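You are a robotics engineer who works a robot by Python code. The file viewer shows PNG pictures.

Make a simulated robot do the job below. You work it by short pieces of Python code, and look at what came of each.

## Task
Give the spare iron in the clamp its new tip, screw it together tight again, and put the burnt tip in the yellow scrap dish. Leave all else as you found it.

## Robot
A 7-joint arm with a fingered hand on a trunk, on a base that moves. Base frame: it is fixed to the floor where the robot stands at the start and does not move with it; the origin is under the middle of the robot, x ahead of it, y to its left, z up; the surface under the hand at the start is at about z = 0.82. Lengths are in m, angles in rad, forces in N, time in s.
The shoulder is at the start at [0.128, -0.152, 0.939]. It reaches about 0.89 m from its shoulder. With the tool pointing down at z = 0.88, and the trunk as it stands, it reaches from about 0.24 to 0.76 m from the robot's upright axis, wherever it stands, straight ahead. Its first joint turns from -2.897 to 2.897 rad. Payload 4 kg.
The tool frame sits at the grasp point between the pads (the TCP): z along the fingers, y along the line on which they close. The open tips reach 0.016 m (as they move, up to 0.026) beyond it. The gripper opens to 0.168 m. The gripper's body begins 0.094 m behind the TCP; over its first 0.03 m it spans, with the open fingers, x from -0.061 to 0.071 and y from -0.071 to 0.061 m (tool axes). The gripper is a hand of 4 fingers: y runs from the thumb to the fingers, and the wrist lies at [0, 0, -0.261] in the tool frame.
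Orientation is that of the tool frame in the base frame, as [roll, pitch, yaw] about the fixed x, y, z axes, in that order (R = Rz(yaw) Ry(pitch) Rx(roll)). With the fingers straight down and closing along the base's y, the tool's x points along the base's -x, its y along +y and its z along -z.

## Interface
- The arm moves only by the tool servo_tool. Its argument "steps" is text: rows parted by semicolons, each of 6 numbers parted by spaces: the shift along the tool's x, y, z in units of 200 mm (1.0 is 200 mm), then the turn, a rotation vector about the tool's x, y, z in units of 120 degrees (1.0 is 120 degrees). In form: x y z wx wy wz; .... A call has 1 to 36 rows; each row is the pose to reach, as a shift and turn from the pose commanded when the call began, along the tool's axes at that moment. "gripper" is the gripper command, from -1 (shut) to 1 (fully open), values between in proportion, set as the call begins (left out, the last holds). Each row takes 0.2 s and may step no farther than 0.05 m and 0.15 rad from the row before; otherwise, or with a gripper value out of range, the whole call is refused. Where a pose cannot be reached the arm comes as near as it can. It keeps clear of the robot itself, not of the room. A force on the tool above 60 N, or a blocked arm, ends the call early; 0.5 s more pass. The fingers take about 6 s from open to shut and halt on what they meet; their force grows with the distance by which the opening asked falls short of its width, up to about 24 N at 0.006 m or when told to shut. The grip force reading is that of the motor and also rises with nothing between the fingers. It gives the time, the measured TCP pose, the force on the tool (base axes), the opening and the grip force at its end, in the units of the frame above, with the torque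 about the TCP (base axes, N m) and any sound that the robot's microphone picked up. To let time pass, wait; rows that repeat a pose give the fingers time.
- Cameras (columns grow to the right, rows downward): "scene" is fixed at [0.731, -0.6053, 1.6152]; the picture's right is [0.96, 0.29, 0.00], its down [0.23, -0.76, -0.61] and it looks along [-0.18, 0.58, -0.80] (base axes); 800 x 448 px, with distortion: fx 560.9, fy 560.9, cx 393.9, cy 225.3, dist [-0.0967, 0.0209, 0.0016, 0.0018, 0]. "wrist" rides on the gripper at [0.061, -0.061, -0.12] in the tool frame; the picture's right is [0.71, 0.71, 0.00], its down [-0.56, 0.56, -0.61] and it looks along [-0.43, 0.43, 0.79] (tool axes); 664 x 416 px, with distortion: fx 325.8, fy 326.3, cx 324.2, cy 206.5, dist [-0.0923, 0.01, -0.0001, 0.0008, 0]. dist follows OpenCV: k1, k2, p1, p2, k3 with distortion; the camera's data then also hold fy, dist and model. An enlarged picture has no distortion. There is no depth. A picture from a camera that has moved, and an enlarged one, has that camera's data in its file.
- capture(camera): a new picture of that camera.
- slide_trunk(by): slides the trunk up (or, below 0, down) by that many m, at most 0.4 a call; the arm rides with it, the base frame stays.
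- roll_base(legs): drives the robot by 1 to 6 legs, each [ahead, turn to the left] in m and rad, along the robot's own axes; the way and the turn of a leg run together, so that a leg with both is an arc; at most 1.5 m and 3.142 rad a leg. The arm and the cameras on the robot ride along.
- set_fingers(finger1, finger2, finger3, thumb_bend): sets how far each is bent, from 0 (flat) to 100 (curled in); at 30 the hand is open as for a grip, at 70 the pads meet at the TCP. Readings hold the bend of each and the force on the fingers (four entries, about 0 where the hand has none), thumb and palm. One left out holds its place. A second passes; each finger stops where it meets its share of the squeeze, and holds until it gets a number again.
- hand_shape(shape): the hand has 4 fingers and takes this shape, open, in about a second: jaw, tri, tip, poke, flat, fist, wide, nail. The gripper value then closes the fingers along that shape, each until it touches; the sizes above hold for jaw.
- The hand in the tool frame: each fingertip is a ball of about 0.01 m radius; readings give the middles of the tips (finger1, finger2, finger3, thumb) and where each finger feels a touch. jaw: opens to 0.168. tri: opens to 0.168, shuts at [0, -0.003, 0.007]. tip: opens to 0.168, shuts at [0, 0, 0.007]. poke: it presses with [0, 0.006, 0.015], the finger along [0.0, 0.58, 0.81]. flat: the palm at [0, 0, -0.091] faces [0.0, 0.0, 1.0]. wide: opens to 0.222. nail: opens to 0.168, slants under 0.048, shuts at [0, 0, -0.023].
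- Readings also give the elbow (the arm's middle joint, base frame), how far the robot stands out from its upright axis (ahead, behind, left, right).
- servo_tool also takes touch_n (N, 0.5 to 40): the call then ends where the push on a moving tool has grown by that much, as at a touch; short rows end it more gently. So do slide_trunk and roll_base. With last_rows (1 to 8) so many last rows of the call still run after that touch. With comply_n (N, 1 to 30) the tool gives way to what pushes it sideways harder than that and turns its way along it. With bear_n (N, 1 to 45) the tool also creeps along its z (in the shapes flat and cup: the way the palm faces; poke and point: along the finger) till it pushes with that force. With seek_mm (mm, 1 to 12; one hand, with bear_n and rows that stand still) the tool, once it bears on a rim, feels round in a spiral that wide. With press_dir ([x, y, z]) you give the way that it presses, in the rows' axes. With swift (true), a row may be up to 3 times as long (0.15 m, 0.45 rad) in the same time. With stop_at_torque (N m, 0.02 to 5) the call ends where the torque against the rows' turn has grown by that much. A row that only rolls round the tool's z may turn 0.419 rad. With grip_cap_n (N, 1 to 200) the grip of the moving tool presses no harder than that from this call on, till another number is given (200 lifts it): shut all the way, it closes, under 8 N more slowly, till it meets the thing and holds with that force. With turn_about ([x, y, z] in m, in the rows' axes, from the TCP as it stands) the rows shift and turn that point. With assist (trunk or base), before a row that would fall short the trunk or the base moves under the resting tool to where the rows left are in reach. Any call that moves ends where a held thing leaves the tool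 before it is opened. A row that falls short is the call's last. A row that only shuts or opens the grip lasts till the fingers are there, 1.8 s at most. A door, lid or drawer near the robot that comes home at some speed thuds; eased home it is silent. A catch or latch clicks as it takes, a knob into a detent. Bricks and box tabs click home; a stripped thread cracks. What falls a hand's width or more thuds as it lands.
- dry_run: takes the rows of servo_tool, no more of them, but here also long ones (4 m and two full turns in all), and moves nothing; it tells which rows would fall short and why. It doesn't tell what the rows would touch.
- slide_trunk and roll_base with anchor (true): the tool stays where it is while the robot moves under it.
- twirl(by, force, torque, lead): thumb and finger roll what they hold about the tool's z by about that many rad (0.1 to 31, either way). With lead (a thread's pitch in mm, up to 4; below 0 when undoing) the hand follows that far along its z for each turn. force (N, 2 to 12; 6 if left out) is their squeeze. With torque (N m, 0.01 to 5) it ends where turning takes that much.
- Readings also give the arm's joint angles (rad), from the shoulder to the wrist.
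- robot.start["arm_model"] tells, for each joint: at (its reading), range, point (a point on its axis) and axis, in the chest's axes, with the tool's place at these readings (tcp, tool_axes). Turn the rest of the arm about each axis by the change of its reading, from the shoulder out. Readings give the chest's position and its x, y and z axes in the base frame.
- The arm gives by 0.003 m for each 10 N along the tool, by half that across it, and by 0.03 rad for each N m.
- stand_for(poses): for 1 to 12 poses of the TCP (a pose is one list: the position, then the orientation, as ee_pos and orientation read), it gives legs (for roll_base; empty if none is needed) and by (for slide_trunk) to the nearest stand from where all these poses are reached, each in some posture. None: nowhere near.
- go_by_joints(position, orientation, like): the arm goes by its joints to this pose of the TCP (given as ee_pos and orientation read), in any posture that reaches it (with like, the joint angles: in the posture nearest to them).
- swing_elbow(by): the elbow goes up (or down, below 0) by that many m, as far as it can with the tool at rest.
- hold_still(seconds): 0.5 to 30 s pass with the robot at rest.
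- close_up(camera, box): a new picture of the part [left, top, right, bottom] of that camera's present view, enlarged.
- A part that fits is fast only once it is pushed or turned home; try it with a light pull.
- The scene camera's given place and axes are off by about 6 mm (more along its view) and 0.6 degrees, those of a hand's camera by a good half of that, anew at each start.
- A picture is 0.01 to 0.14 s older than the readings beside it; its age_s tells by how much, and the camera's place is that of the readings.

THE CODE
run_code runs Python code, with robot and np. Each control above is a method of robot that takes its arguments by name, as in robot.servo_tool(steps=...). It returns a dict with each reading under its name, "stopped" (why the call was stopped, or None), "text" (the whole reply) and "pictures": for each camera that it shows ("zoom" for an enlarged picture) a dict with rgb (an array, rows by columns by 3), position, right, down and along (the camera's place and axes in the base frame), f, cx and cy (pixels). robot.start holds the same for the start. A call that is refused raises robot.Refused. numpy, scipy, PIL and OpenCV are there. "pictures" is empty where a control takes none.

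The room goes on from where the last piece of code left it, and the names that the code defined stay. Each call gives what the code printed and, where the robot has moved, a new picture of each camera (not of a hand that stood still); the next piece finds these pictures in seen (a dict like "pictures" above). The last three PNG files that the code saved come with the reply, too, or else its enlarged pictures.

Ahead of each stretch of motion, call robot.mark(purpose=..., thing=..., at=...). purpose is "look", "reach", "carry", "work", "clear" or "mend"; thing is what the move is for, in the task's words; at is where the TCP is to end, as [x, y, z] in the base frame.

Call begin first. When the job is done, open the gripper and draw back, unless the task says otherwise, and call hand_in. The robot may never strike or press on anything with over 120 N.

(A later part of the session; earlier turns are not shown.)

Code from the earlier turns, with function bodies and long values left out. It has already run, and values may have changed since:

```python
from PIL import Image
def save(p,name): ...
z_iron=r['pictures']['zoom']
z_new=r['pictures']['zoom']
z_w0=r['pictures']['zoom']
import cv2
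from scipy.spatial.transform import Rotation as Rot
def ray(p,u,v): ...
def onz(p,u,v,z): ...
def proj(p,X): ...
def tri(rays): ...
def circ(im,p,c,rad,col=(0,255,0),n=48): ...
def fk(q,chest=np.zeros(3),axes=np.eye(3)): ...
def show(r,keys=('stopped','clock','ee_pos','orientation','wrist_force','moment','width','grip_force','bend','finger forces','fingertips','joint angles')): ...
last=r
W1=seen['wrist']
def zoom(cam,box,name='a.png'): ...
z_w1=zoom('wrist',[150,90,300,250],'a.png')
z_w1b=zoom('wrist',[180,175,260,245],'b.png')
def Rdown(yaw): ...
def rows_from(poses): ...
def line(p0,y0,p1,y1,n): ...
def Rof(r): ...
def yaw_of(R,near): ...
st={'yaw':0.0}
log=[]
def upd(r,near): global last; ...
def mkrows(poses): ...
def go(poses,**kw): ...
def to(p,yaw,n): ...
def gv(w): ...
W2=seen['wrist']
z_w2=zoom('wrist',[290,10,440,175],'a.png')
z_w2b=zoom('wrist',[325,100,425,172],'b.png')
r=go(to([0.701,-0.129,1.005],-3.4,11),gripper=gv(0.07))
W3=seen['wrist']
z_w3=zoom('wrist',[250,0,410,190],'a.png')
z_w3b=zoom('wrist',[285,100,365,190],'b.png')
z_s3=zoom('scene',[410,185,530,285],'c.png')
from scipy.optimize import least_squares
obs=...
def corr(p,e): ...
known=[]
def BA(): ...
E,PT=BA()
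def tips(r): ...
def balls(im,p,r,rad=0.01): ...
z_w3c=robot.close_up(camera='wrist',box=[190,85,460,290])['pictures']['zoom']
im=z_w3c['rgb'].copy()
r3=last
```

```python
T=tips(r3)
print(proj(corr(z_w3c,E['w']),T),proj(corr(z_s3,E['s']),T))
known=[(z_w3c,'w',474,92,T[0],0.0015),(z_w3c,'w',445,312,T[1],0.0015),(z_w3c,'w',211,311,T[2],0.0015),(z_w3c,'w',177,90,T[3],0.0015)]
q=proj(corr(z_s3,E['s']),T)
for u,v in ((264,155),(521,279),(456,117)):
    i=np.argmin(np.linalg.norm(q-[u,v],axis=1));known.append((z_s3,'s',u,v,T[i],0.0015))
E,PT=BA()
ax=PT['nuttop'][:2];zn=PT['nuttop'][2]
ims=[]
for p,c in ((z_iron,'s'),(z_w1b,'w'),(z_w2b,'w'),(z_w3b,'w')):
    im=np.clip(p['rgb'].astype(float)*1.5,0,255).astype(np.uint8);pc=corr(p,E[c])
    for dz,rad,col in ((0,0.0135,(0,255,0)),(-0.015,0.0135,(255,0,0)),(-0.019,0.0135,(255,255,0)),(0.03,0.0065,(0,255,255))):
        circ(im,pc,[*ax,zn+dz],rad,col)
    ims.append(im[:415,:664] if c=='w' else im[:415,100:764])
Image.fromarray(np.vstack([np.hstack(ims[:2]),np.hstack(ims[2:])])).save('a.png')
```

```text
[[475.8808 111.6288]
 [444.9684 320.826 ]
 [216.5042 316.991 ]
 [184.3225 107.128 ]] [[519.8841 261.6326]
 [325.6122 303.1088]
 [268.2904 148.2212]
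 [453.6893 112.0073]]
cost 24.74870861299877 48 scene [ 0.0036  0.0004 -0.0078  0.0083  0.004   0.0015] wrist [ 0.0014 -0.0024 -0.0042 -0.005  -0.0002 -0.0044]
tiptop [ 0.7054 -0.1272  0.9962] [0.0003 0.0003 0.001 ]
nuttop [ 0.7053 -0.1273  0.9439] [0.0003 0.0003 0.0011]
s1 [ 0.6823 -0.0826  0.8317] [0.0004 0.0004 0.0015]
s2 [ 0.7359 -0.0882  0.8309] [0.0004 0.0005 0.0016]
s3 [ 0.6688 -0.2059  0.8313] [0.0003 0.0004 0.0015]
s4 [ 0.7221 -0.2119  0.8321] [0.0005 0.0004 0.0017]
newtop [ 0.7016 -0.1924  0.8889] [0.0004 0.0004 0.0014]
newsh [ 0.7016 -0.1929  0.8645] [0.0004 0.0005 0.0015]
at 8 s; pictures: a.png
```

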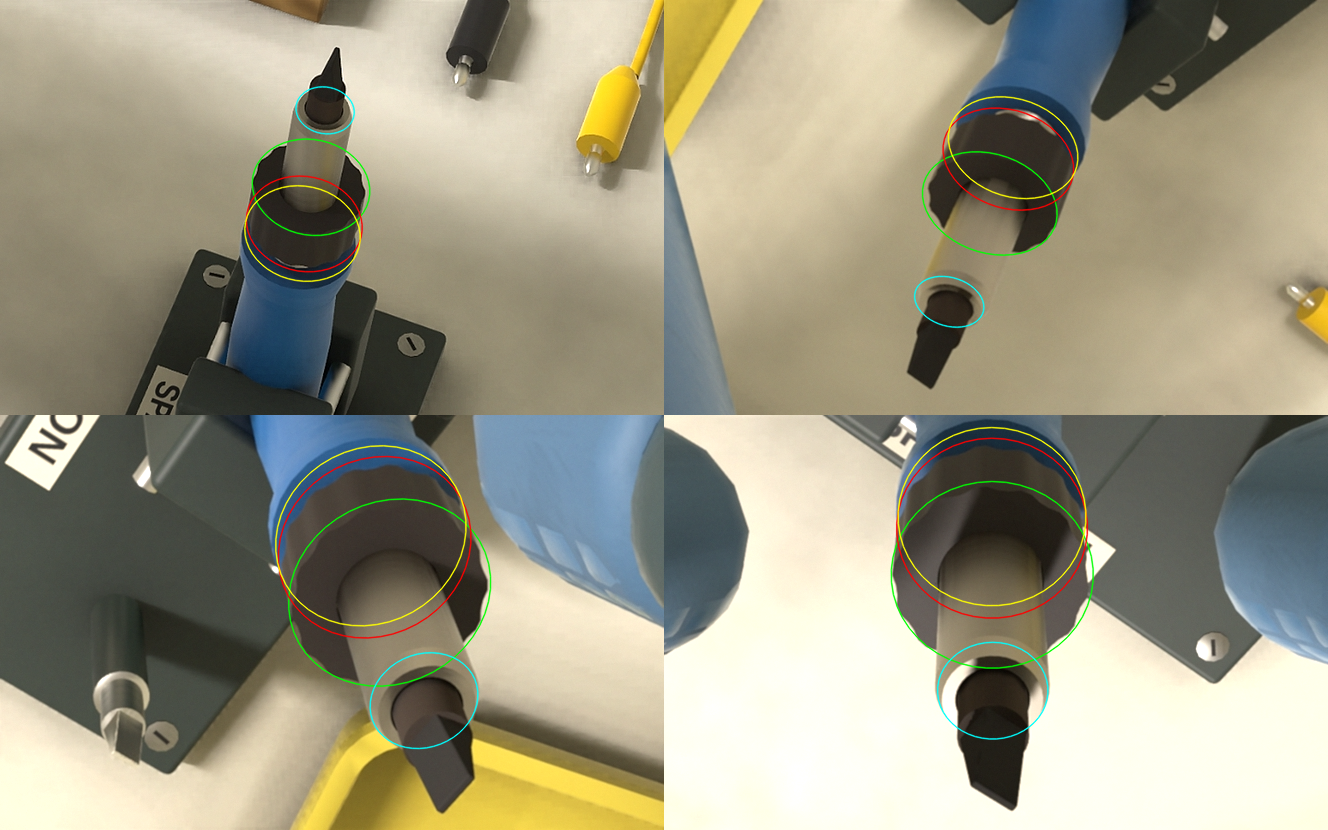

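```python
AX=np.array([0.7053,-0.1273])
robot.mark(purpose='reach',thing='nut of the spare iron',at=[*AX,0.9438])
P=to([*AX,0.9438],-4.75,10)
r=go(P,gripper=gv(0.038))
show(r)
z_w4=zoom('wrist',[235,120,415,300],'a.png')
z_s4=zoom('scene',[410,215,530,305],'b.png')
```

```text
stopped : None
clock : 11.0
ee_pos : [0.705, -0.1295, 0.9421]
orientation : [3.14, 0.004, -1.606]
wrist_force : [0.2, -0.2, 0.0]
moment : [0.02, -0.02, -0.01]
width : 0.0368
grip_force : 0.1
bend : [61.0, 61.0, 61.0, 61.0]
finger forces : [0.1, 0.1, 0.1, 0.1, 0.0, 0.0]
fingertips : [[0.0294, 0.0003, 0.0067], [-0.0001, 0.0294, 0.0077], [-0.0287, -0.0004, 0.007], [0.0, -0.0292, 0.007]]
joint angles : [-0.227, 0.693, 0.3, 1.845, -0.003, 0.998, 2.716]
at 11 s; pictures: scene, wrist, a.png, b.png
```

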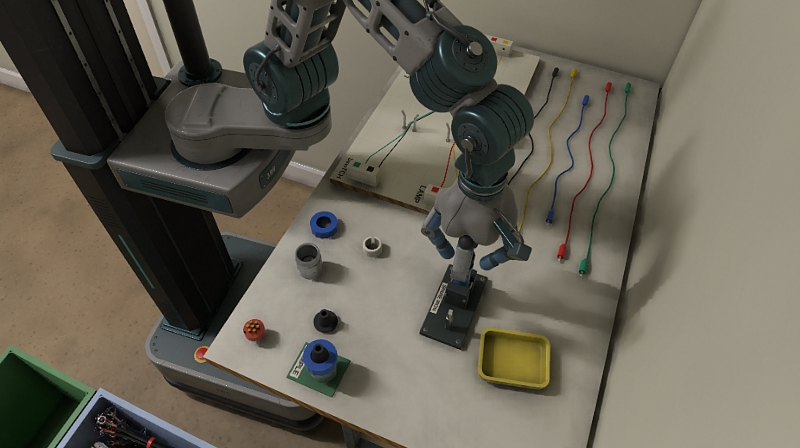

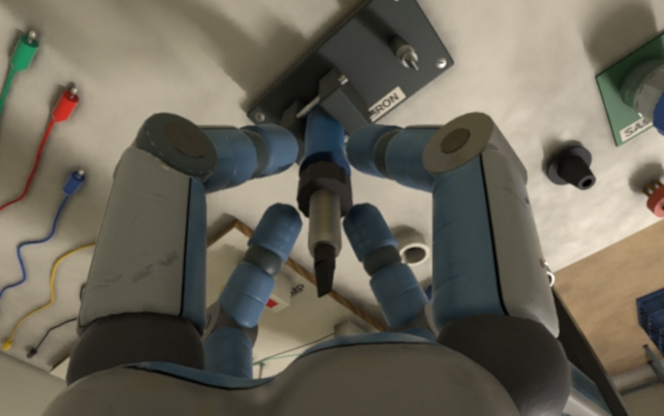

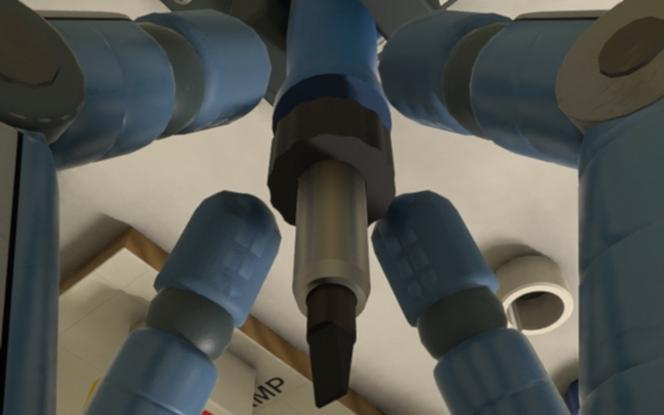

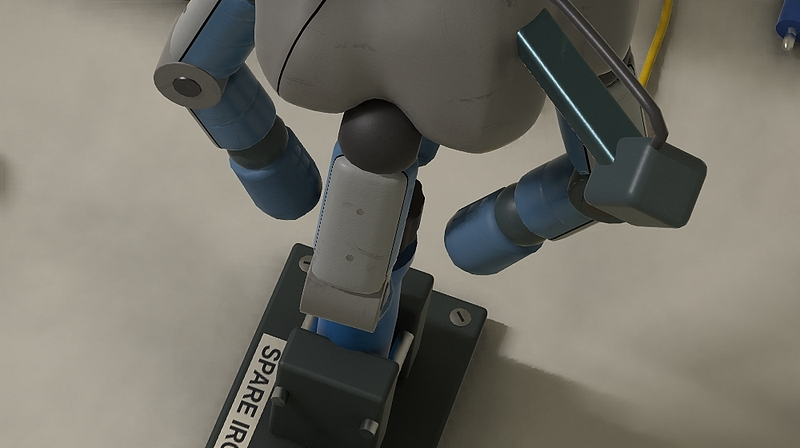

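```python
r4=last
z_w4b=zoom('wrist',[360,15,470,90],'b.png')
obs['tiptop'].append((z_w4,'w',328.5,402))
obs['nuttop'].append((z_w4,'w',332.5,186))
E,PT=BA()
pc=corr(z_w4,E['w'])
im=np.clip(z_w4['rgb'].astype(float)*1.5,0,255).astype(np.uint8)
ax=PT['nuttop'][:2];zn=PT['nuttop'][2]
for dz,rad,col in ((0,0.013,(0,255,0)),(-0.013,0.013,(255,0,0)),(0.031,0.0055,(0,255,255))): circ(im,pc,[*ax,zn+dz],rad,col)
balls(im,pc,last);Image.fromarray(im).save('a.png')
# rebuild the commanded pose
def TT(p,R):
    M=np.eye(4);M[:3,:3]=R;M[:3,3]=p;return M
C=TT(log[0]['ee_pos'],Rof(log[0]))
for l0,l1,(p,y) in zip(log[:-1],log[1:],[([0.655,-0.135,1.05],-1.9),([0.701,-0.129,1.005],-3.4),([*AX,0.9438],-4.75)]):
    C=C@np.linalg.inv(TT(l0['ee_pos'],Rof(l0)))@TT(p,Rdown(y))
    print(C[:3,3],np.array(l1['ee_pos'])-C[:3,3],C[:3,2],Rof(l1)[:,2],l1['chest position'],l1['robot x, y, heading'])
```

```text
cost 40.802559352938324 52 scene [ 0.003  -0.0027 -0.0086  0.0037  0.0032 -0.0038] wrist [-0.0007 -0.0014 -0.0031  0.0012  0.0061 -0.0074]
tiptop [ 0.7042 -0.1269  0.9959] [0.0002 0.0003 0.0009]
nuttop [ 0.7042 -0.1273  0.9429] [0.0002 0.0002 0.001 ]
s1 [ 0.6815 -0.0821  0.8292] [0.0003 0.0004 0.0013]
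s2 [ 0.7354 -0.0874  0.8285] [0.0003 0.0004 0.0015]
s3 [ 0.6687 -0.2058  0.8291] [0.0003 0.0004 0.0014]
s4 [ 0.722  -0.2115  0.8299] [0.0005 0.0004 0.0015]
newtop [ 0.7013 -0.1922  0.8875] [0.0004 0.0004 0.0013]
newsh [ 0.7014 -0.1927  0.8629] [0.0004 0.0004 0.0015]
[ 0.655 -0.135  1.05 ] [ 0.0006 -0.0007  0.003 ] [-0.  0. -1.] [-0.0056  0.004  -1.    ] [0.1506, -0.0004, 1.0889] [0.1529, -0.0002, -0.001]
[ 0.7007 -0.1284  1.0022] [ 0.001  -0.0002  0.0024] [ 0.0056 -0.004  -1.    ] [ 0.003  -0.0045 -1.    ] [0.151, -0.0003, 1.0889] [0.1529, -0.0002, -0.001]
[ 0.7044 -0.1271  0.9414] [ 0.0006 -0.0024  0.0007] [ 0.0026  0.0005 -1.    ] [-0.0015  0.0041 -1.    ] [0.151, -0.0003, 1.0888] [0.1529, -0.0002, -0.001]
at 11 s; pictures: b.png, a.png
```

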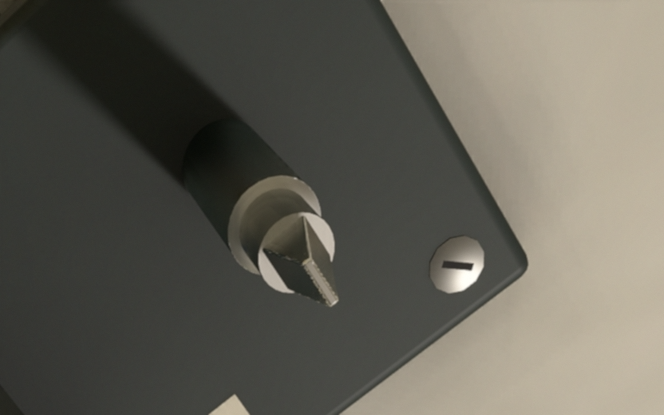

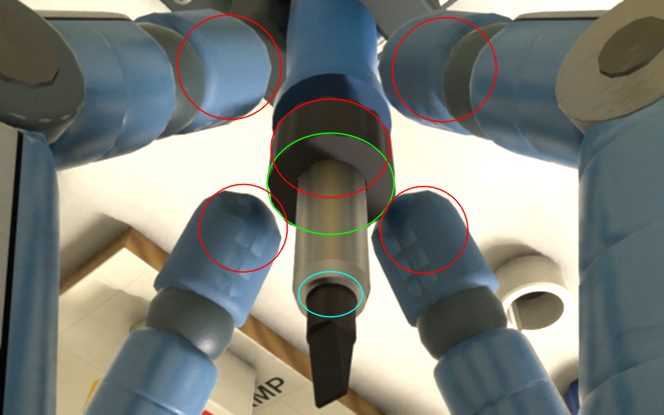

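```python
for l in log:
    p,R,_=fk(l['joint angles'],np.array(l['chest position']))
    print(p,np.array(l['ee_pos'])-p,R[:,2],Rof(l)[:,2],l['chest axes'])
print(last['text'])
for p,l in ((W1,log[0]),(W2,log[1]),(W3,log[2]),(z_w4,log[3])):
    print(Rof(l).T@(p['position']-np.array(l['ee_pos'])),Rof(l).T@p['along'],p['age_s'])
```

```text
[ 0.5096 -0.1468  1.1251] [-0.0003  0.0011 -0.0019] [-0.0004 -0.0001 -1.    ] [-0.      0.0006 -1.    ] [[1.0, 0.0, -0.0004], [0.0, 1.0, 0.0], [0.0004, 0.0, 1.0]]
[ 0.6553 -0.1357  1.052 ] [0.0003 0.     0.001 ] [-0.0058  0.0028 -1.    ] [-0.0056  0.004  -1.    ] [[1.0, 0.0, -0.0002], [0.0, 1.0, 0.0], [0.0002, 0.0, 1.0]]
[ 0.7018 -0.1289  1.0046] [-0.0001  0.0003 -0.    ] [ 0.0044 -0.004  -1.    ] [ 0.003  -0.0045 -1.    ] [[1.0, 0.0, 0.0001], [0.0, 1.0, 0.0], [-0.0001, 0.0, 1.0]]
[ 0.705  -0.1292  0.9426] [ 0.     -0.0003 -0.0005] [-0.0005  0.0021 -1.    ] [-0.0015  0.0041 -1.    ] [[1.0, 0.0, 0.0], [0.0, 1.0, 0.0], [0.0, 0.0, 1.0]]
clock: 11.0
ee_pos: [0.705, -0.1295, 0.9421]
orientation: [3.14, 0.004, -1.606]
wrist_force: [0.2, -0.2, 0.0]
moment: [0.02, -0.02, -0.01]
width: 0.0368
grip_force: 0.1
shape: jaw
bend: [61.0, 61.0, 61.0, 61.0]
finger forces: [0.1, 0.1, 0.1, 0.1, 0.0, 0.0]
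fingertips: [[0.0294, 0.0003, 0.0067], [-0.0001, 0.0294, 0.0077], [-0.0287, -0.0004, 0.007], [0.0, -0.0292, 0.007]]
joint angles: [-0.227, 0.693, 0.3, 1.845, -0.003, 0.998, 2.716]
elbow: [0.4728, -0.0113, 1.3301]
joints allow a turn about the tool's z of: [0.349, -6.109]
trunk travel left (down, up): [-0.573, 0.017]
robot x, y, heading: [0.1529, -0.0002, -0.001]
stands out: [0.636, 0.255, 0.267, 0.267]
chest position: [0.151, -0.0003, 1.0888]
chest axes: [[1.0, 0.0, 0.0], [0.0, 1.0, 0.0], [0.0, 0.0, 1.0]]
[ 0.0609 -0.0608 -0.1217] [-0.4328  0.433   0.7908] 0.113
[ 0.063  -0.0608 -0.119 ] [-0.4366  0.433   0.7886] 0.098
[ 0.0614 -0.0622 -0.1206] [-0.4339  0.4335  0.7898] 0.094
[ 0.06   -0.0616 -0.121 ] [-0.4341  0.4347  0.789 ] 0.091
at 11 s; pictures: none, as the robot has not moved
```

```python
p0,R0,_=fk(log[0]['joint angles'],np.array(log[0]['chest position']))
U,_,Vt=np.linalg.svd(R0);C=TT(p0,U@Vt)
for l0,l1,(p,y) in zip(log[:-1],log[1:],[([0.655,-0.135,1.05],-1.9),([0.701,-0.129,1.005],-3.4),([*AX,0.9438],-4.75)]):
    C=C@np.linalg.inv(TT(l0['ee_pos'],Rof(l0)))@TT(p,Rdown(y))
st['p']=C[:3,3].copy();st['R']=C[:3,:3].copy();st['yaw']=yaw_of(st['R'],-4.75);print(st)
def meas(r):
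    p,R,_=fk(r['joint angles'],np.array(r['chest position']))
    U,_,Vt=np.linalg.svd(R+Rof(r))
    return (p+np.array(r['ee_pos']))/2,U@Vt
def go(poses,**kw):
    global last
    j7=last['joint angles'][6];y0=st['yaw']
    r=robot.servo_tool(steps=mkrows(poses),**kw);last=r
    log.append({k:v for k,v in r.items() if k!='pictures'})
    if r['stopped'] or any(k in kw for k in('bear_n','comply_n','seek_mm')):
        st['p'],st['R']=meas(r);st['yaw']=yaw_of(st['R'],y0-(r['joint angles'][6]-j7))
    else:
        st['p']=np.array(poses[-1][0],float);st['yaw']=poses[-1][1];st['R']=Rdown(st['yaw'])
    return r
def show(r):
    skip=('elbow','trunk travel','robot x','stands out','chest','shape')
    print('\n'.join(l for l in r['text'].split('\n') if not l.startswith(skip)))
    p,R=meas(r);f=np.array(r['fingertips']);c=np.array([(f[0,0]+f[2,0])/2,(f[1,1]+f[3,1])/2,f[:,2].mean()])
    print('stopped',r['stopped'],'| cmd',st['p'],round(st['yaw'],3),'meas',p,'zaxis',R[:,2],'\n grip centre tool',c,'base',p+R@c,'gaps',round(f[0,0]-f[2,0]-0.02,4),round(f[1,1]-f[3,1]-0.02,4))
r=go([([0.7046,-0.1274,0.9442],-4.75)]*3,gripper=-1)
show(r)
```

```text
{'yaw': np.float64(-4.752019362282258), 'p': array([ 0.7047, -0.1287,  0.9432]), 'R': array([[-0.0396, -0.9992,  0.0023],
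       [-0.9992,  0.0396, -0.0002],
       [ 0.0001, -0.0023, -1.    ]])}
clock: 12.0
ee_pos: [0.7053, -0.1272, 0.9439]
orientation: [3.139, 0.003, -1.605]
wrist_force: [0.4, -1.1, 0.5]
mean force: [0.34, -0.53, 0.11]
moment: [0.0, -0.01, 0.01]
width: 0.0191
grip_force: 16.9
bend: [64.0, 65.0, 66.0, 65.0]
finger forces: [9.1, 8.6, 7.5, 0.0, 8.7, 0.0]
fingertips: [[0.0215, 0.0004, 0.0067], [0.0008, 0.0196, 0.0075], [-0.0181, -0.0004, 0.0072], [-0.0006, -0.0183, 0.0071]]
touch: [[0.0143, 0.0025, 0.0071], [0.0006, 0.0132, 0.0071], [-0.0117, 0.0002, 0.0068], [-0.0007, -0.0123, 0.0066]]
joint angles: [-0.23, 0.691, 0.295, 1.848, -0.003, 1.0, 2.716]
joints allow a turn about the tool's z of: [0.349, -6.109]
stopped None | cmd [ 0.7046 -0.1274  0.9442] -4.75 meas [ 0.7052 -0.1269  0.9438] zaxis [-0.0015  0.0026 -1.    ] 
 grip centre tool [0.0017 0.0006 0.0071] base [ 0.7045 -0.1286  0.9367] gaps 0.0196 0.0179
at 12 s; pictures: scene, wrist
```

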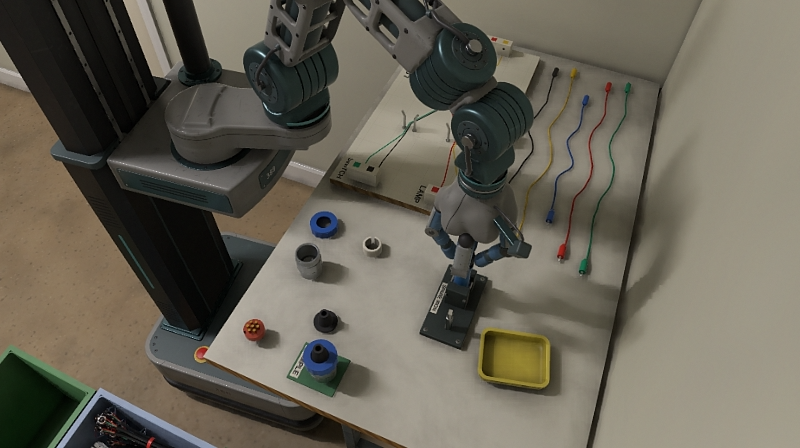

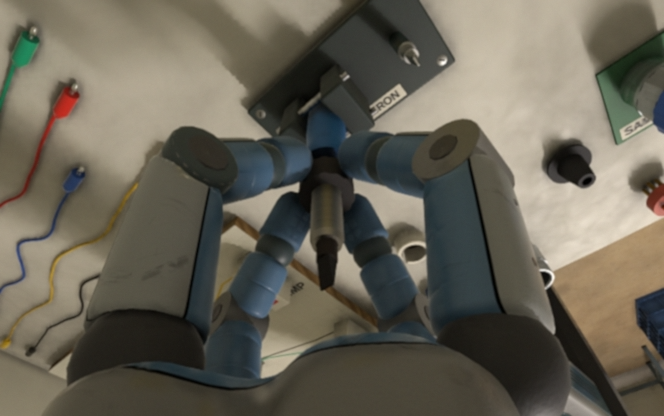

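```python
z_a=zoom('wrist',[265,140,385,295],'a.png')
robot.mark(purpose='work',thing='nut of the spare iron',at=[0.7045,-0.1284,0.946])
ecc=np.array([0.0015,0.0005,0])
def orbit(y1,n,dz,ecc,ax=None):
    c0=st['p']+Rdown(st['yaw'])@ecc
    c1=c0+[0,0,dz]
    if ax is not None: c1[:2]=ax
    return [(c-Rdown(y)@ecc,y) for c,y in line(c0,st['yaw'],c1,y1,n)]
print(st['p']+Rdown(st['yaw'])@ecc)
r=go(orbit(-3.95,8,0.0003,ecc,[0.7043,-0.1286]),stop_at_torque=1.0)
show(r)
z_b=zoom('wrist',[265,140,385,295],'b.png')
```

```text
[ 0.704  -0.1289  0.9442]
clock: 14.1
ee_pos: [0.7023, -0.1258, 0.9429]
orientation: [3.134, 0.0, -0.807]
wrist_force: [-2.1, 1.2, -2.5]
moment: [-0.07, -0.01, -0.01]
width: 0.0192
grip_force: 23.8
bend: [64.0, 66.0, 68.0, 65.0]
finger forces: [26.8, 23.7, 18.1, 0.0, 23.4, 0.0]
fingertips: [[0.0215, 0.0004, 0.0067], [-0.0001, 0.0198, 0.0067], [-0.0152, 0.0, 0.005], [-0.0001, -0.0182, 0.0067]]
touch: [[0.016, -0.0002, 0.0069], [0.0023, 0.0123, 0.0071], [-0.0087, -0.0001, 0.0045], [0.0024, -0.0117, 0.0055]]
joint angles: [-0.148, 0.572, 0.26, 1.899, 0.01, 0.986, 1.943]
joints allow a turn about the tool's z of: [1.047, -5.236]
stopped None | cmd [ 0.7036 -0.1272  0.9445] -3.95 meas [ 0.7023 -0.1256  0.9431] zaxis [-0.0054 -0.0044 -1.    ] 
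 grip centre tool [0.0031 0.0008 0.0063] base [ 0.7038 -0.1285  0.9368] gaps 0.0167 0.018
at 14 s; pictures: scene, wrist, a.png, b.png
```

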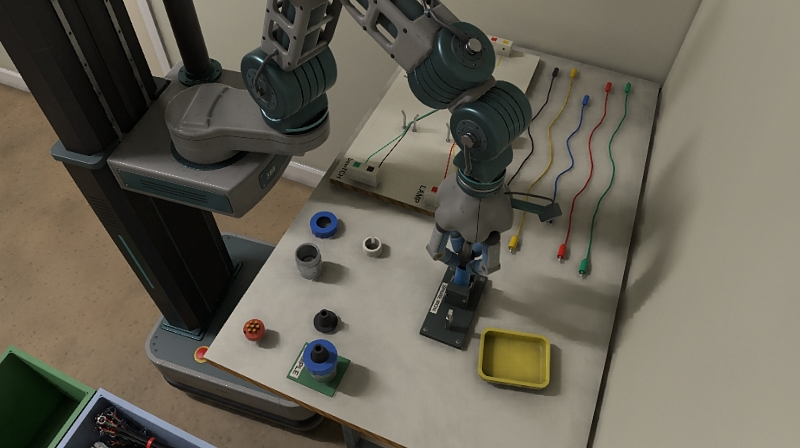

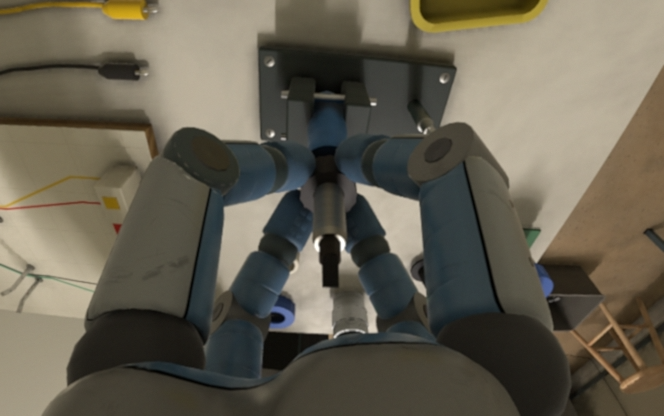

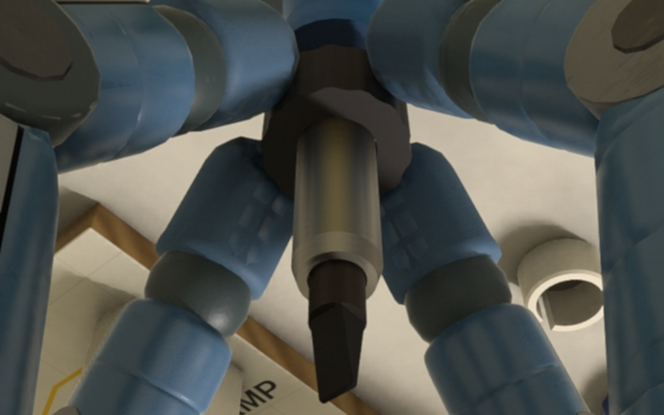

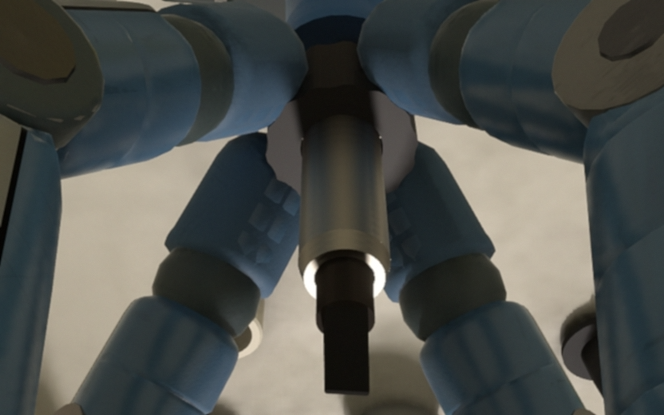

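```python
AX=np.array([0.7041,-0.1285])
def orbit2(y1,n,z0,z1,ecc):
    return [(c-Rdown(y)@ecc,y) for c,y in line([*AX,z0],st['yaw'],[*AX,z1],y1,n)]
ecc=np.array([0.0026,0.0006,0])
r=go(orbit2(1.0,20,0.9443,0.9458,ecc),swift=True,grip_cap_n=10,stop_at_torque=0.6)
show(r)
z_b=zoom('wrist',[265,140,385,295],'b.png')
z_c=zoom('scene',[420,225,510,295],'c.png')
```

```text
clock: 18.6
ee_pos: [0.7054, -0.126, 0.9449]
orientation: [-3.139, 0.001, -2.136]
wrist_force: [-0.4, -2.9, -0.1]
moment: [-0.08, 0.01, 0.0]
width: 0.0188
grip_force: 10.0
bend: [64.0, 65.0, 67.0, 66.0]
finger forces: [13.6, 10.1, 3.5, 0.0, 11.0, 0.0]
fingertips: [[0.0215, 0.0004, 0.0067], [-0.0001, 0.0198, 0.0067], [-0.0161, 0.0001, 0.0057], [0.0004, -0.0191, 0.0068]]
touch: [[0.0159, 0.0005, 0.0077], [0.002, 0.0133, 0.0077], [-0.0093, -0.0004, 0.0063], [0.0033, -0.0126, 0.0067]]
joint angles: [0.52, -0.398, 0.232, 1.932, 0.0, 0.974, -2.698]
joints allow a turn about the tool's z of: [6.109, -0.349]
stopped None | cmd [ 0.706  -0.1266  0.9458] 1.0 meas [ 0.7059 -0.126   0.9448] zaxis [ 0.0032 -0.0005 -1.    ] 
 grip centre tool [0.0027 0.0004 0.0065] base [ 0.7042 -0.1281  0.9383] gaps 0.0176 0.0189
at 19 s; pictures: scene, wrist, b.png, c.png
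```

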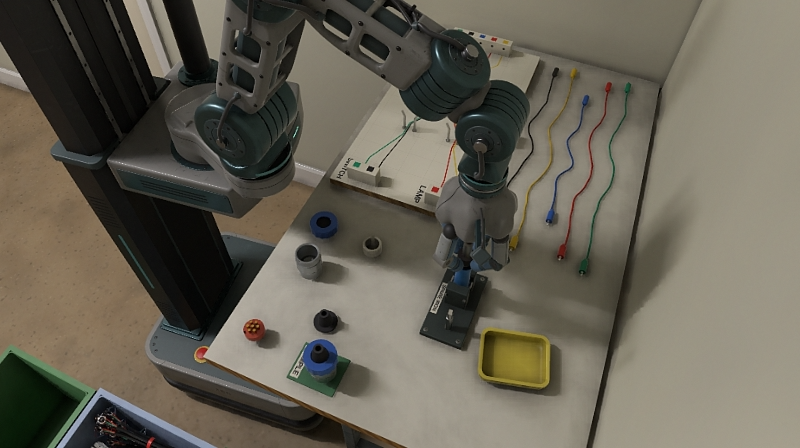

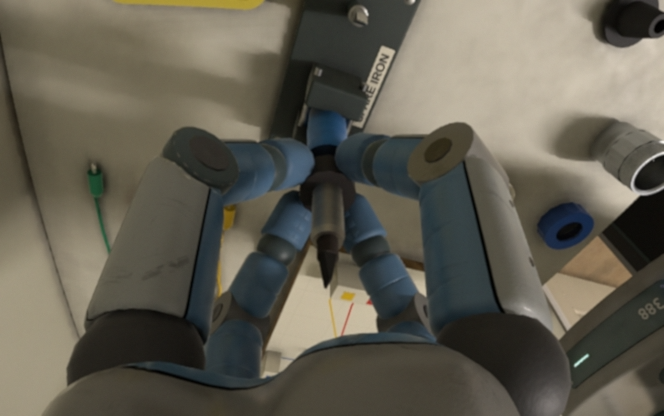

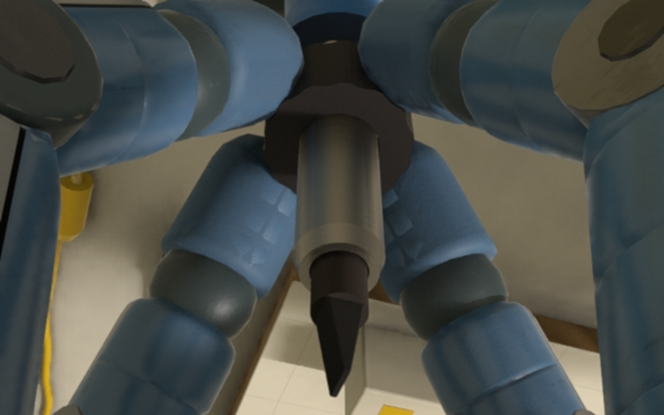

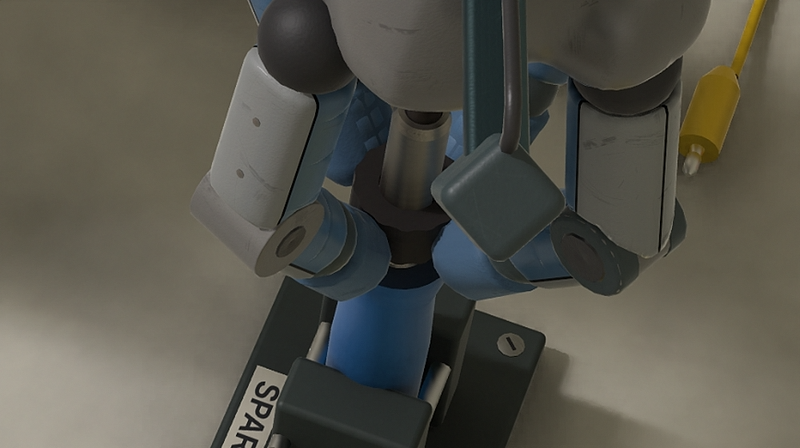

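```python
AX=np.array([0.7042,-0.1284]);turned=5.75
robot.mark(purpose='work',thing='nut of the spare iron',at=[*AX,0.946])
P=[(st['p'],st['yaw'])]*3+to([*AX,0.9458],-4.7,15)
r=go(P,swift=True,gripper=gv(0.036))
show(r)
z_b=zoom('wrist',[265,140,385,295],'b.png')
```

```text
clock: 23.3
ee_pos: [0.7039, -0.1281, 0.9459]
orientation: [-3.138, 0.005, -1.561]
wrist_force: [0.0, 0.8, 0.6]
moment: [0.0, -0.01, -0.02]
width: 0.0353
grip_force: 0.3
bend: [61.0, 61.0, 61.0, 62.0]
finger forces: [0.1, 0.0, 0.0, 0.1, 0.0, 0.0]
fingertips: [[0.0282, 0.0002, 0.0068], [0.0002, 0.0288, 0.0075], [-0.0276, 0.0001, 0.0051], [-0.0004, -0.0272, 0.0064]]
joint angles: [-0.215, 0.679, 0.283, 1.857, -0.012, 1.0, 2.677]
joints allow a turn about the tool's z of: [0.349, -6.109]
stopped None | cmd [ 0.7042 -0.1284  0.9458] -4.7 meas [ 0.7042 -0.1278  0.9459] zaxis [ 0.0039  0.0051 -1.    ] 
 grip centre tool [0.0003 0.0008 0.0065] base [ 0.7034 -0.1281  0.9394] gaps 0.0358 0.036
at 23 s; pictures: scene, wrist, b.png
```

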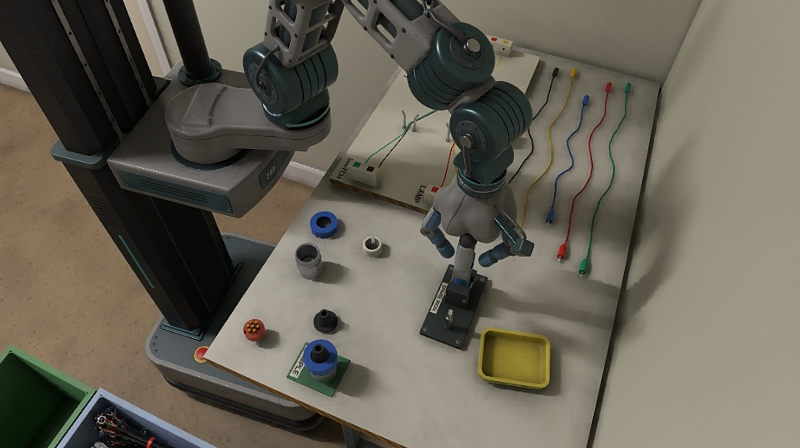

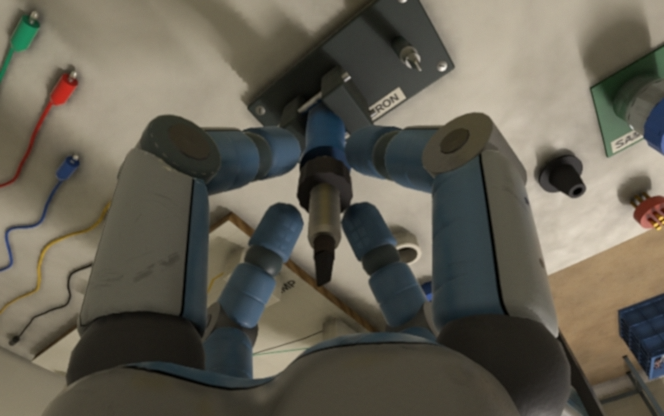

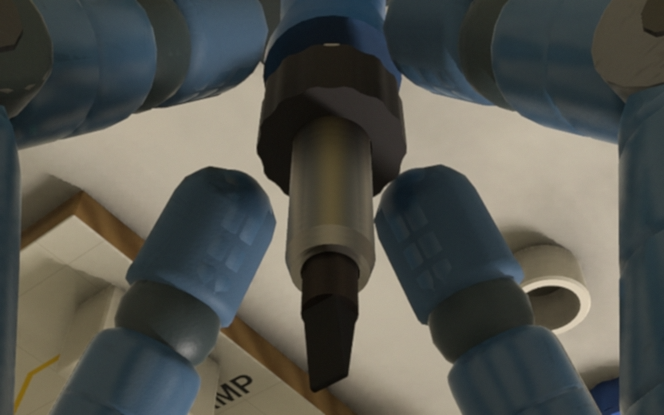

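```python
r=go([(st['p'],st['yaw'])]*2,gripper=-1,grip_cap_n=10)
show(r)
def gc(r):
    f=np.array(r['fingertips']);return np.array([(f[0,0]+f[2,0])/2,(f[1,1]+f[3,1])/2,0])
ecc=gc(r)
r=go(orbit2(1.05,20,0.9460,0.9484,ecc),swift=True,stop_at_torque=0.6);turned+=5.75
show(r)
z_b=zoom('wrist',[265,140,385,295],'b.png')
z_c=zoom('scene',[420,225,510,295],'c.png')
```

```text
clock: 25.2
ee_pos: [0.703, -0.128, 0.945]
orientation: [-3.138, 0.004, -1.556]
wrist_force: [1.0, -0.3, -0.6]
mean force: [0.35, -0.28, 0.17]
moment: [0.0, 0.04, -0.01]
width: 0.023
grip_force: 8.3
bend: [65.0, 65.0, 66.0, 64.0]
finger forces: [7.1, 7.9, 5.9, 0.0, 7.8, 0.1]
fingertips: [[0.0207, 0.0001, 0.0052], [-0.001, 0.0193, 0.0072], [-0.0181, 0.0002, 0.0054], [-0.0003, -0.0202, 0.0056]]
touch: [[0.0141, 0.0013, 0.0065], [0.0012, 0.0121, 0.0073], [-0.0115, -0.0016, 0.0066], [-0.0014, -0.0129, 0.0052]]
joint angles: [-0.213, 0.677, 0.284, 1.859, -0.01, 0.998, 2.67]
joints allow a turn about the tool's z of: [0.349, -6.109]
stopped None | cmd [ 0.7042 -0.1284  0.9458] -4.7 meas [ 0.7035 -0.128   0.945 ] zaxis [ 0.0032  0.0043 -1.    ] 
 grip centre tool [ 0.0013 -0.0004  0.0059] base [ 0.704  -0.1293  0.9391] gaps 0.0188 0.0195
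clock: 29.7
ee_pos: [0.7037, -0.1268, 0.9467]
orientation: [-3.14, -0.006, -2.087]
wrist_force: [0.2, -3.1, -2.8]
moment: [0.01, 0.01, -0.02]
width: 0.023
grip_force: 10.0
bend: [65.0, 66.0, 66.0, 64.0]
finger forces: [9.7, 8.5, 6.6, 0.0, 8.5, 0.0]
fingertips: [[0.0207, 0.0001, 0.0052], [-0.0004, 0.0189, 0.0063], [-0.0181, 0.0002, 0.0054], [-0.0003, -0.0202, 0.0056]]
touch: [[0.0143, 0.0013, 0.0058], [0.0016, 0.012, 0.0067], [-0.0108, -0.0016, 0.0064], [0.0008, -0.0126, 0.0063]]
joint angles: [0.536, -0.424, 0.229, 1.929, 0.01, 0.983, -2.747]
joints allow a turn about the tool's z of: [6.109, -0.349]
stopped None | cmd [ 0.7045 -0.127   0.9484] 1.05 meas [ 0.7043 -0.1269  0.9466] zaxis [-0.0008 -0.0058 -1.    ] 
 grip centre tool [ 0.0013 -0.0006  0.0056] base [ 0.7042 -0.1283  0.941 ] gaps 0.0188 0.0191
at 30 s; pictures: scene, wrist, b.png, c.png
```

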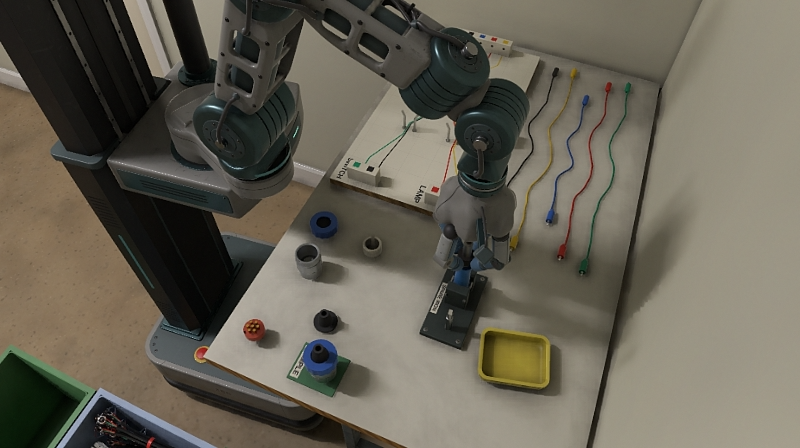

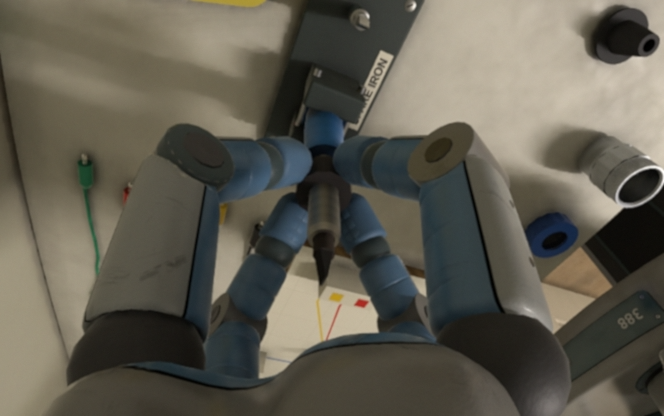

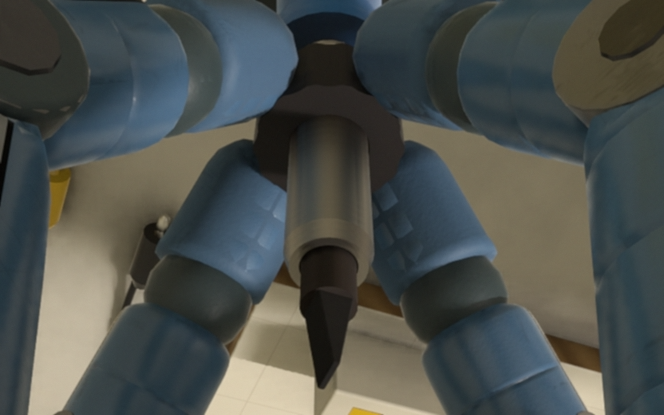

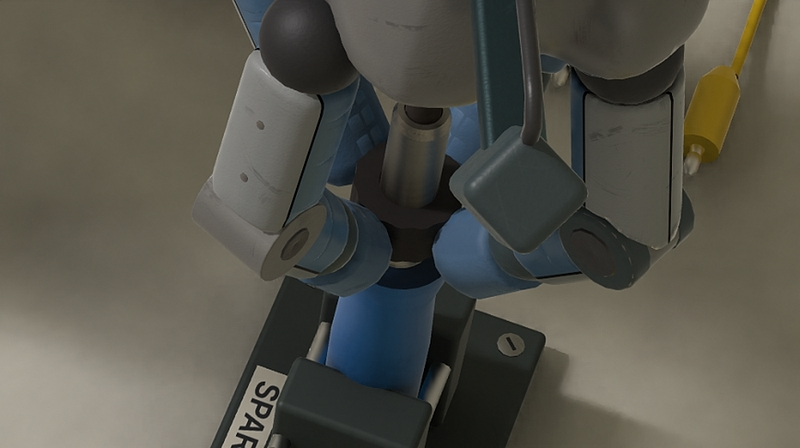

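```python
print(z_c['f'],z_c['cx'],z_c['cy'],z_iron['f'],z_iron['cx'],z_iron['cy'])
def crop(p,box,s=4,g=1.8):
    im=np.clip(p['rgb'][box[1]:box[3],box[0]:box[2]].astype(float)*g,0,255).astype(np.uint8)
    return cv2.resize(im,None,fx=s,fy=s,interpolation=cv2.INTER_CUBIC)
Image.fromarray(np.hstack([crop(z_iron,(340,85,480,295)),crop(z_c,(340,85,480,295))])).save('a.png')
```

```text
3575.5 -54.7 2.1 3575.5 -54.5 2.1
at 30 s; pictures: a.png
```

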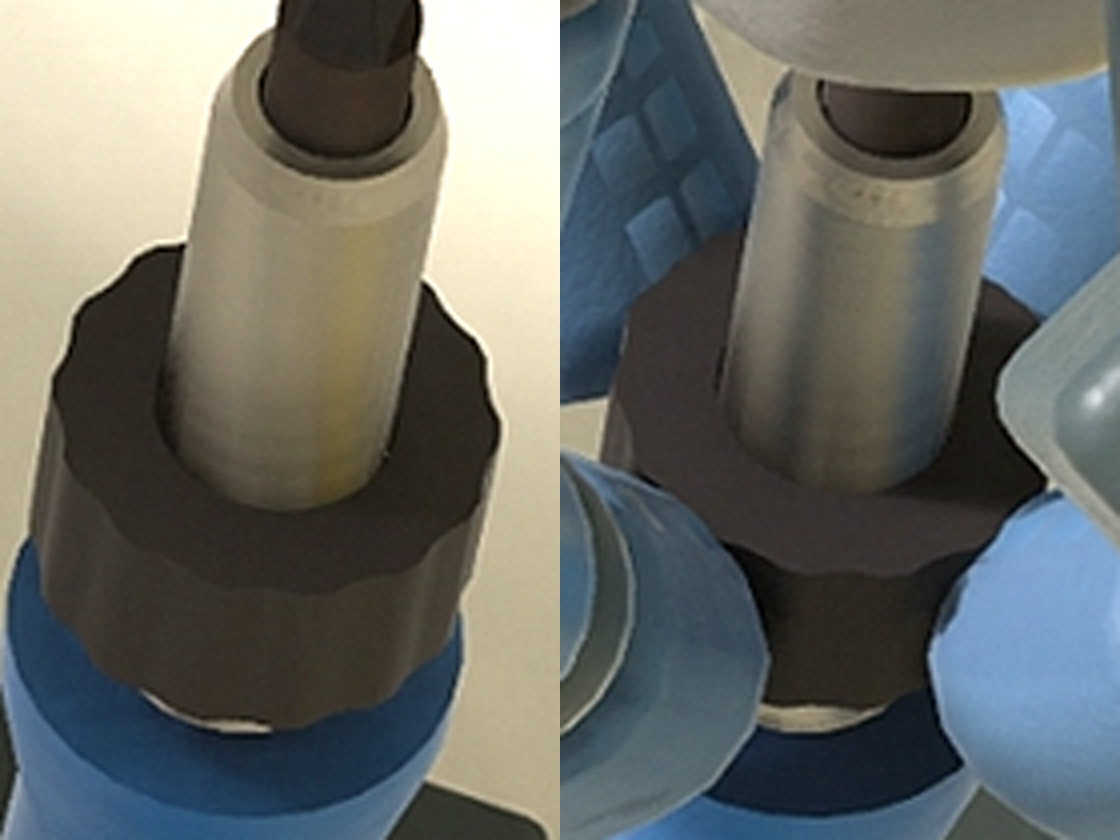

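```python
def undo_stroke():
    global turned
    zg=0.9438+turned/(2*np.pi)*0.001
    robot.mark(purpose='work',thing='nut of the spare iron',at=[*AX,zg+0.0025])
    P=[(st['p']-[0,0,0.001],st['yaw'])]*3
    P+=line(P[-1][0],st['yaw'],[*AX,zg],-4.7,14)
    r=go(P,swift=True,gripper=gv(0.036))
    if r['stopped']: return r
    r=go([(st['p'],st['yaw'])],gripper=-1,grip_cap_n=10)
    print('grip',r['finger forces'],gc(r),meas(r)[0],r['wrist_force'])
    r=go(orbit2(1.05,16,zg,zg+0.0027,gc(r)),swift=True,stop_at_torque=0.6);turned+=5.75
    return r
r=undo_stroke();show(r)
z_b=zoom('wrist',[265,140,385,295],'b.png')
z_c=zoom('scene',[420,225,510,295],'c.png')
Image.fromarray(np.hstack([crop(z_iron,(340,85,480,295),3),crop(z_c,(340,85,480,295),3)])).save('c.png')
```

```text
grip [9.4, 10.2, 8.3, 0.0, 10.8, 0.1] [0.0007 0.0003 0.    ] [ 0.7045 -0.1274  0.945 ] [1.0, -1.0, -0.5]
clock: 39.8
ee_pos: [0.7054, -0.1278, 0.947]
orientation: [-3.139, 0.001, -2.086]
wrist_force: [0.7, -4.6, -2.9]
moment: [-0.04, -0.03, -0.01]
width: 0.0192
grip_force: 9.5
bend: [65.0, 65.0, 66.0, 66.0]
finger forces: [9.6, 9.6, 6.1, 0.0, 11.5, 0.0]
fingertips: [[0.0206, 0.0004, 0.0067], [-0.0006, 0.0196, 0.0063], [-0.0192, -0.0003, 0.006], [0.0001, -0.0189, 0.0071]]
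touch: [[0.014, 0.0011, 0.007], [0.001, 0.013, 0.0069], [-0.0124, -0.0015, 0.0056], [-0.001, -0.0117, 0.0077]]
joint angles: [0.545, -0.428, 0.23, 1.927, 0.002, 0.981, -2.744]
joints allow a turn about the tool's z of: [6.109, -0.349]
stopped None | cmd [ 0.7049 -0.128   0.9483] 1.05 meas [ 0.7053 -0.1282  0.9469] zaxis [ 0.0031 -0.001  -1.    ] 
 grip centre tool [0.0007 0.0003 0.0065] base [ 0.7047 -0.1286  0.9403] gaps 0.0198 0.0185
at 40 s; pictures: scene, wrist, b.png, c.png
```

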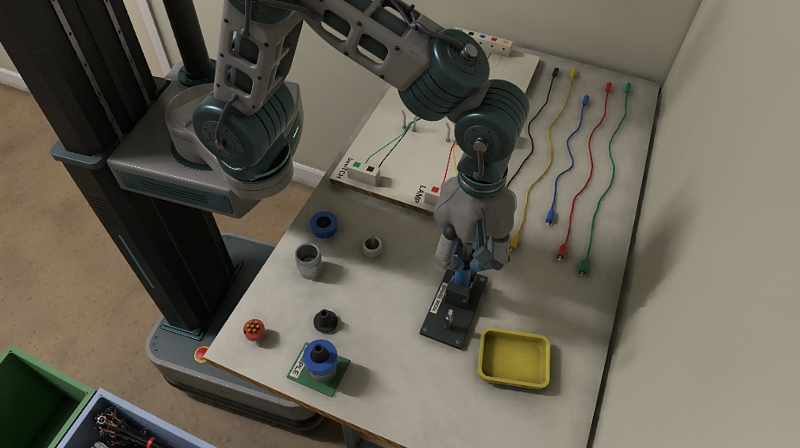

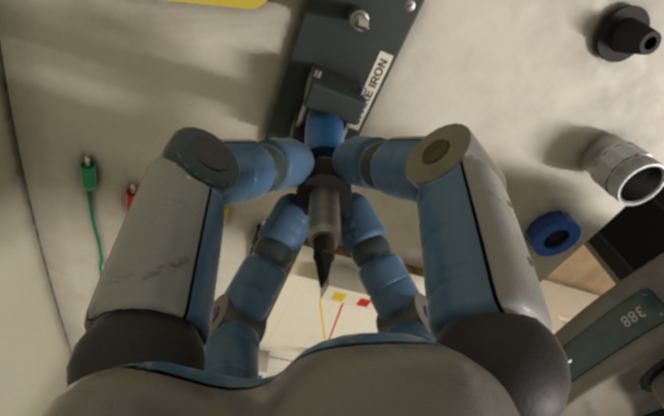

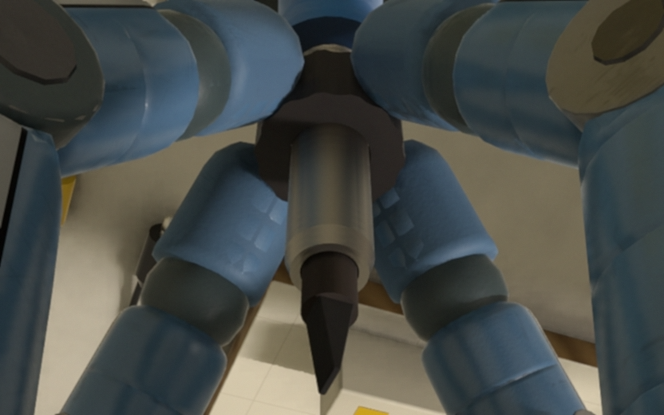

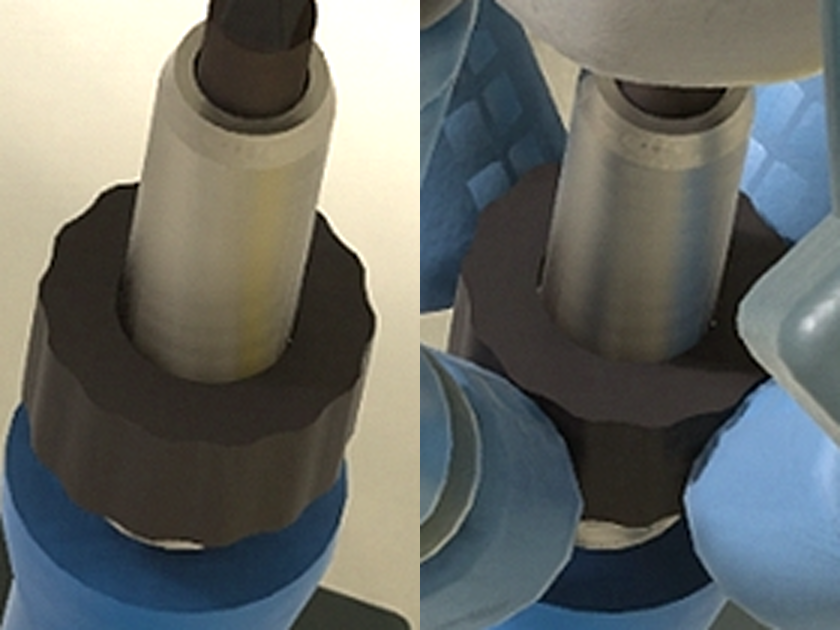

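```python
AX=np.array([0.7043,-0.1290])
r=undo_stroke();show(r)
z_b=zoom('wrist',[265,140,385,295],'b.png')
z_c=zoom('scene',[420,225,510,295],'c.png')
Image.fromarray(np.hstack([crop(z_iron,(340,85,480,295),3),crop(z_c,(340,85,480,295),3)])).save('c.png')
```

```text
grip [8.3, 8.4, 8.5, 0.1, 7.7, 0.1] [ 0.0006 -0.0002  0.    ] [ 0.7044 -0.1279  0.9451] [0.0, 0.9, 0.1]
clock: 50.0
ee_pos: [0.7047, -0.1278, 0.9506]
orientation: [3.14, -0.001, -2.087]
wrist_force: [0.5, -0.2, -0.1]
moment: [-0.03, -0.03, -0.01]
width: 0.0228
grip_force: 10.4
bend: [65.0, 66.0, 66.0, 64.0]
finger forces: [9.6, 8.9, 9.7, 0.1, 8.4, 0.0]
fingertips: [[0.021, -0.0003, 0.0056], [0.0007, 0.0195, 0.0056], [-0.019, 0.0002, 0.006], [0.0002, -0.0198, 0.0058]]
touch: [[0.0145, 0.0002, 0.0067], [-0.0004, 0.0123, 0.0063], [-0.0118, -0.0013, 0.0054], [0.0002, -0.0127, 0.0051]]
joint angles: [0.546, -0.428, 0.23, 1.918, -0.002, 0.995, -2.74]
joints allow a turn about the tool's z of: [6.109, -0.349]
stopped None | cmd [ 0.7044 -0.1284  0.9492] 1.05 meas [ 0.7047 -0.1278  0.9498] zaxis [-0.0016  0.0006 -1.    ] 
 grip centre tool [ 0.001  -0.0002  0.0057] base [ 0.7043 -0.1287  0.9441] gaps 0.02 0.0193
at 50 s; pictures: scene, wrist, b.png, c.png
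```

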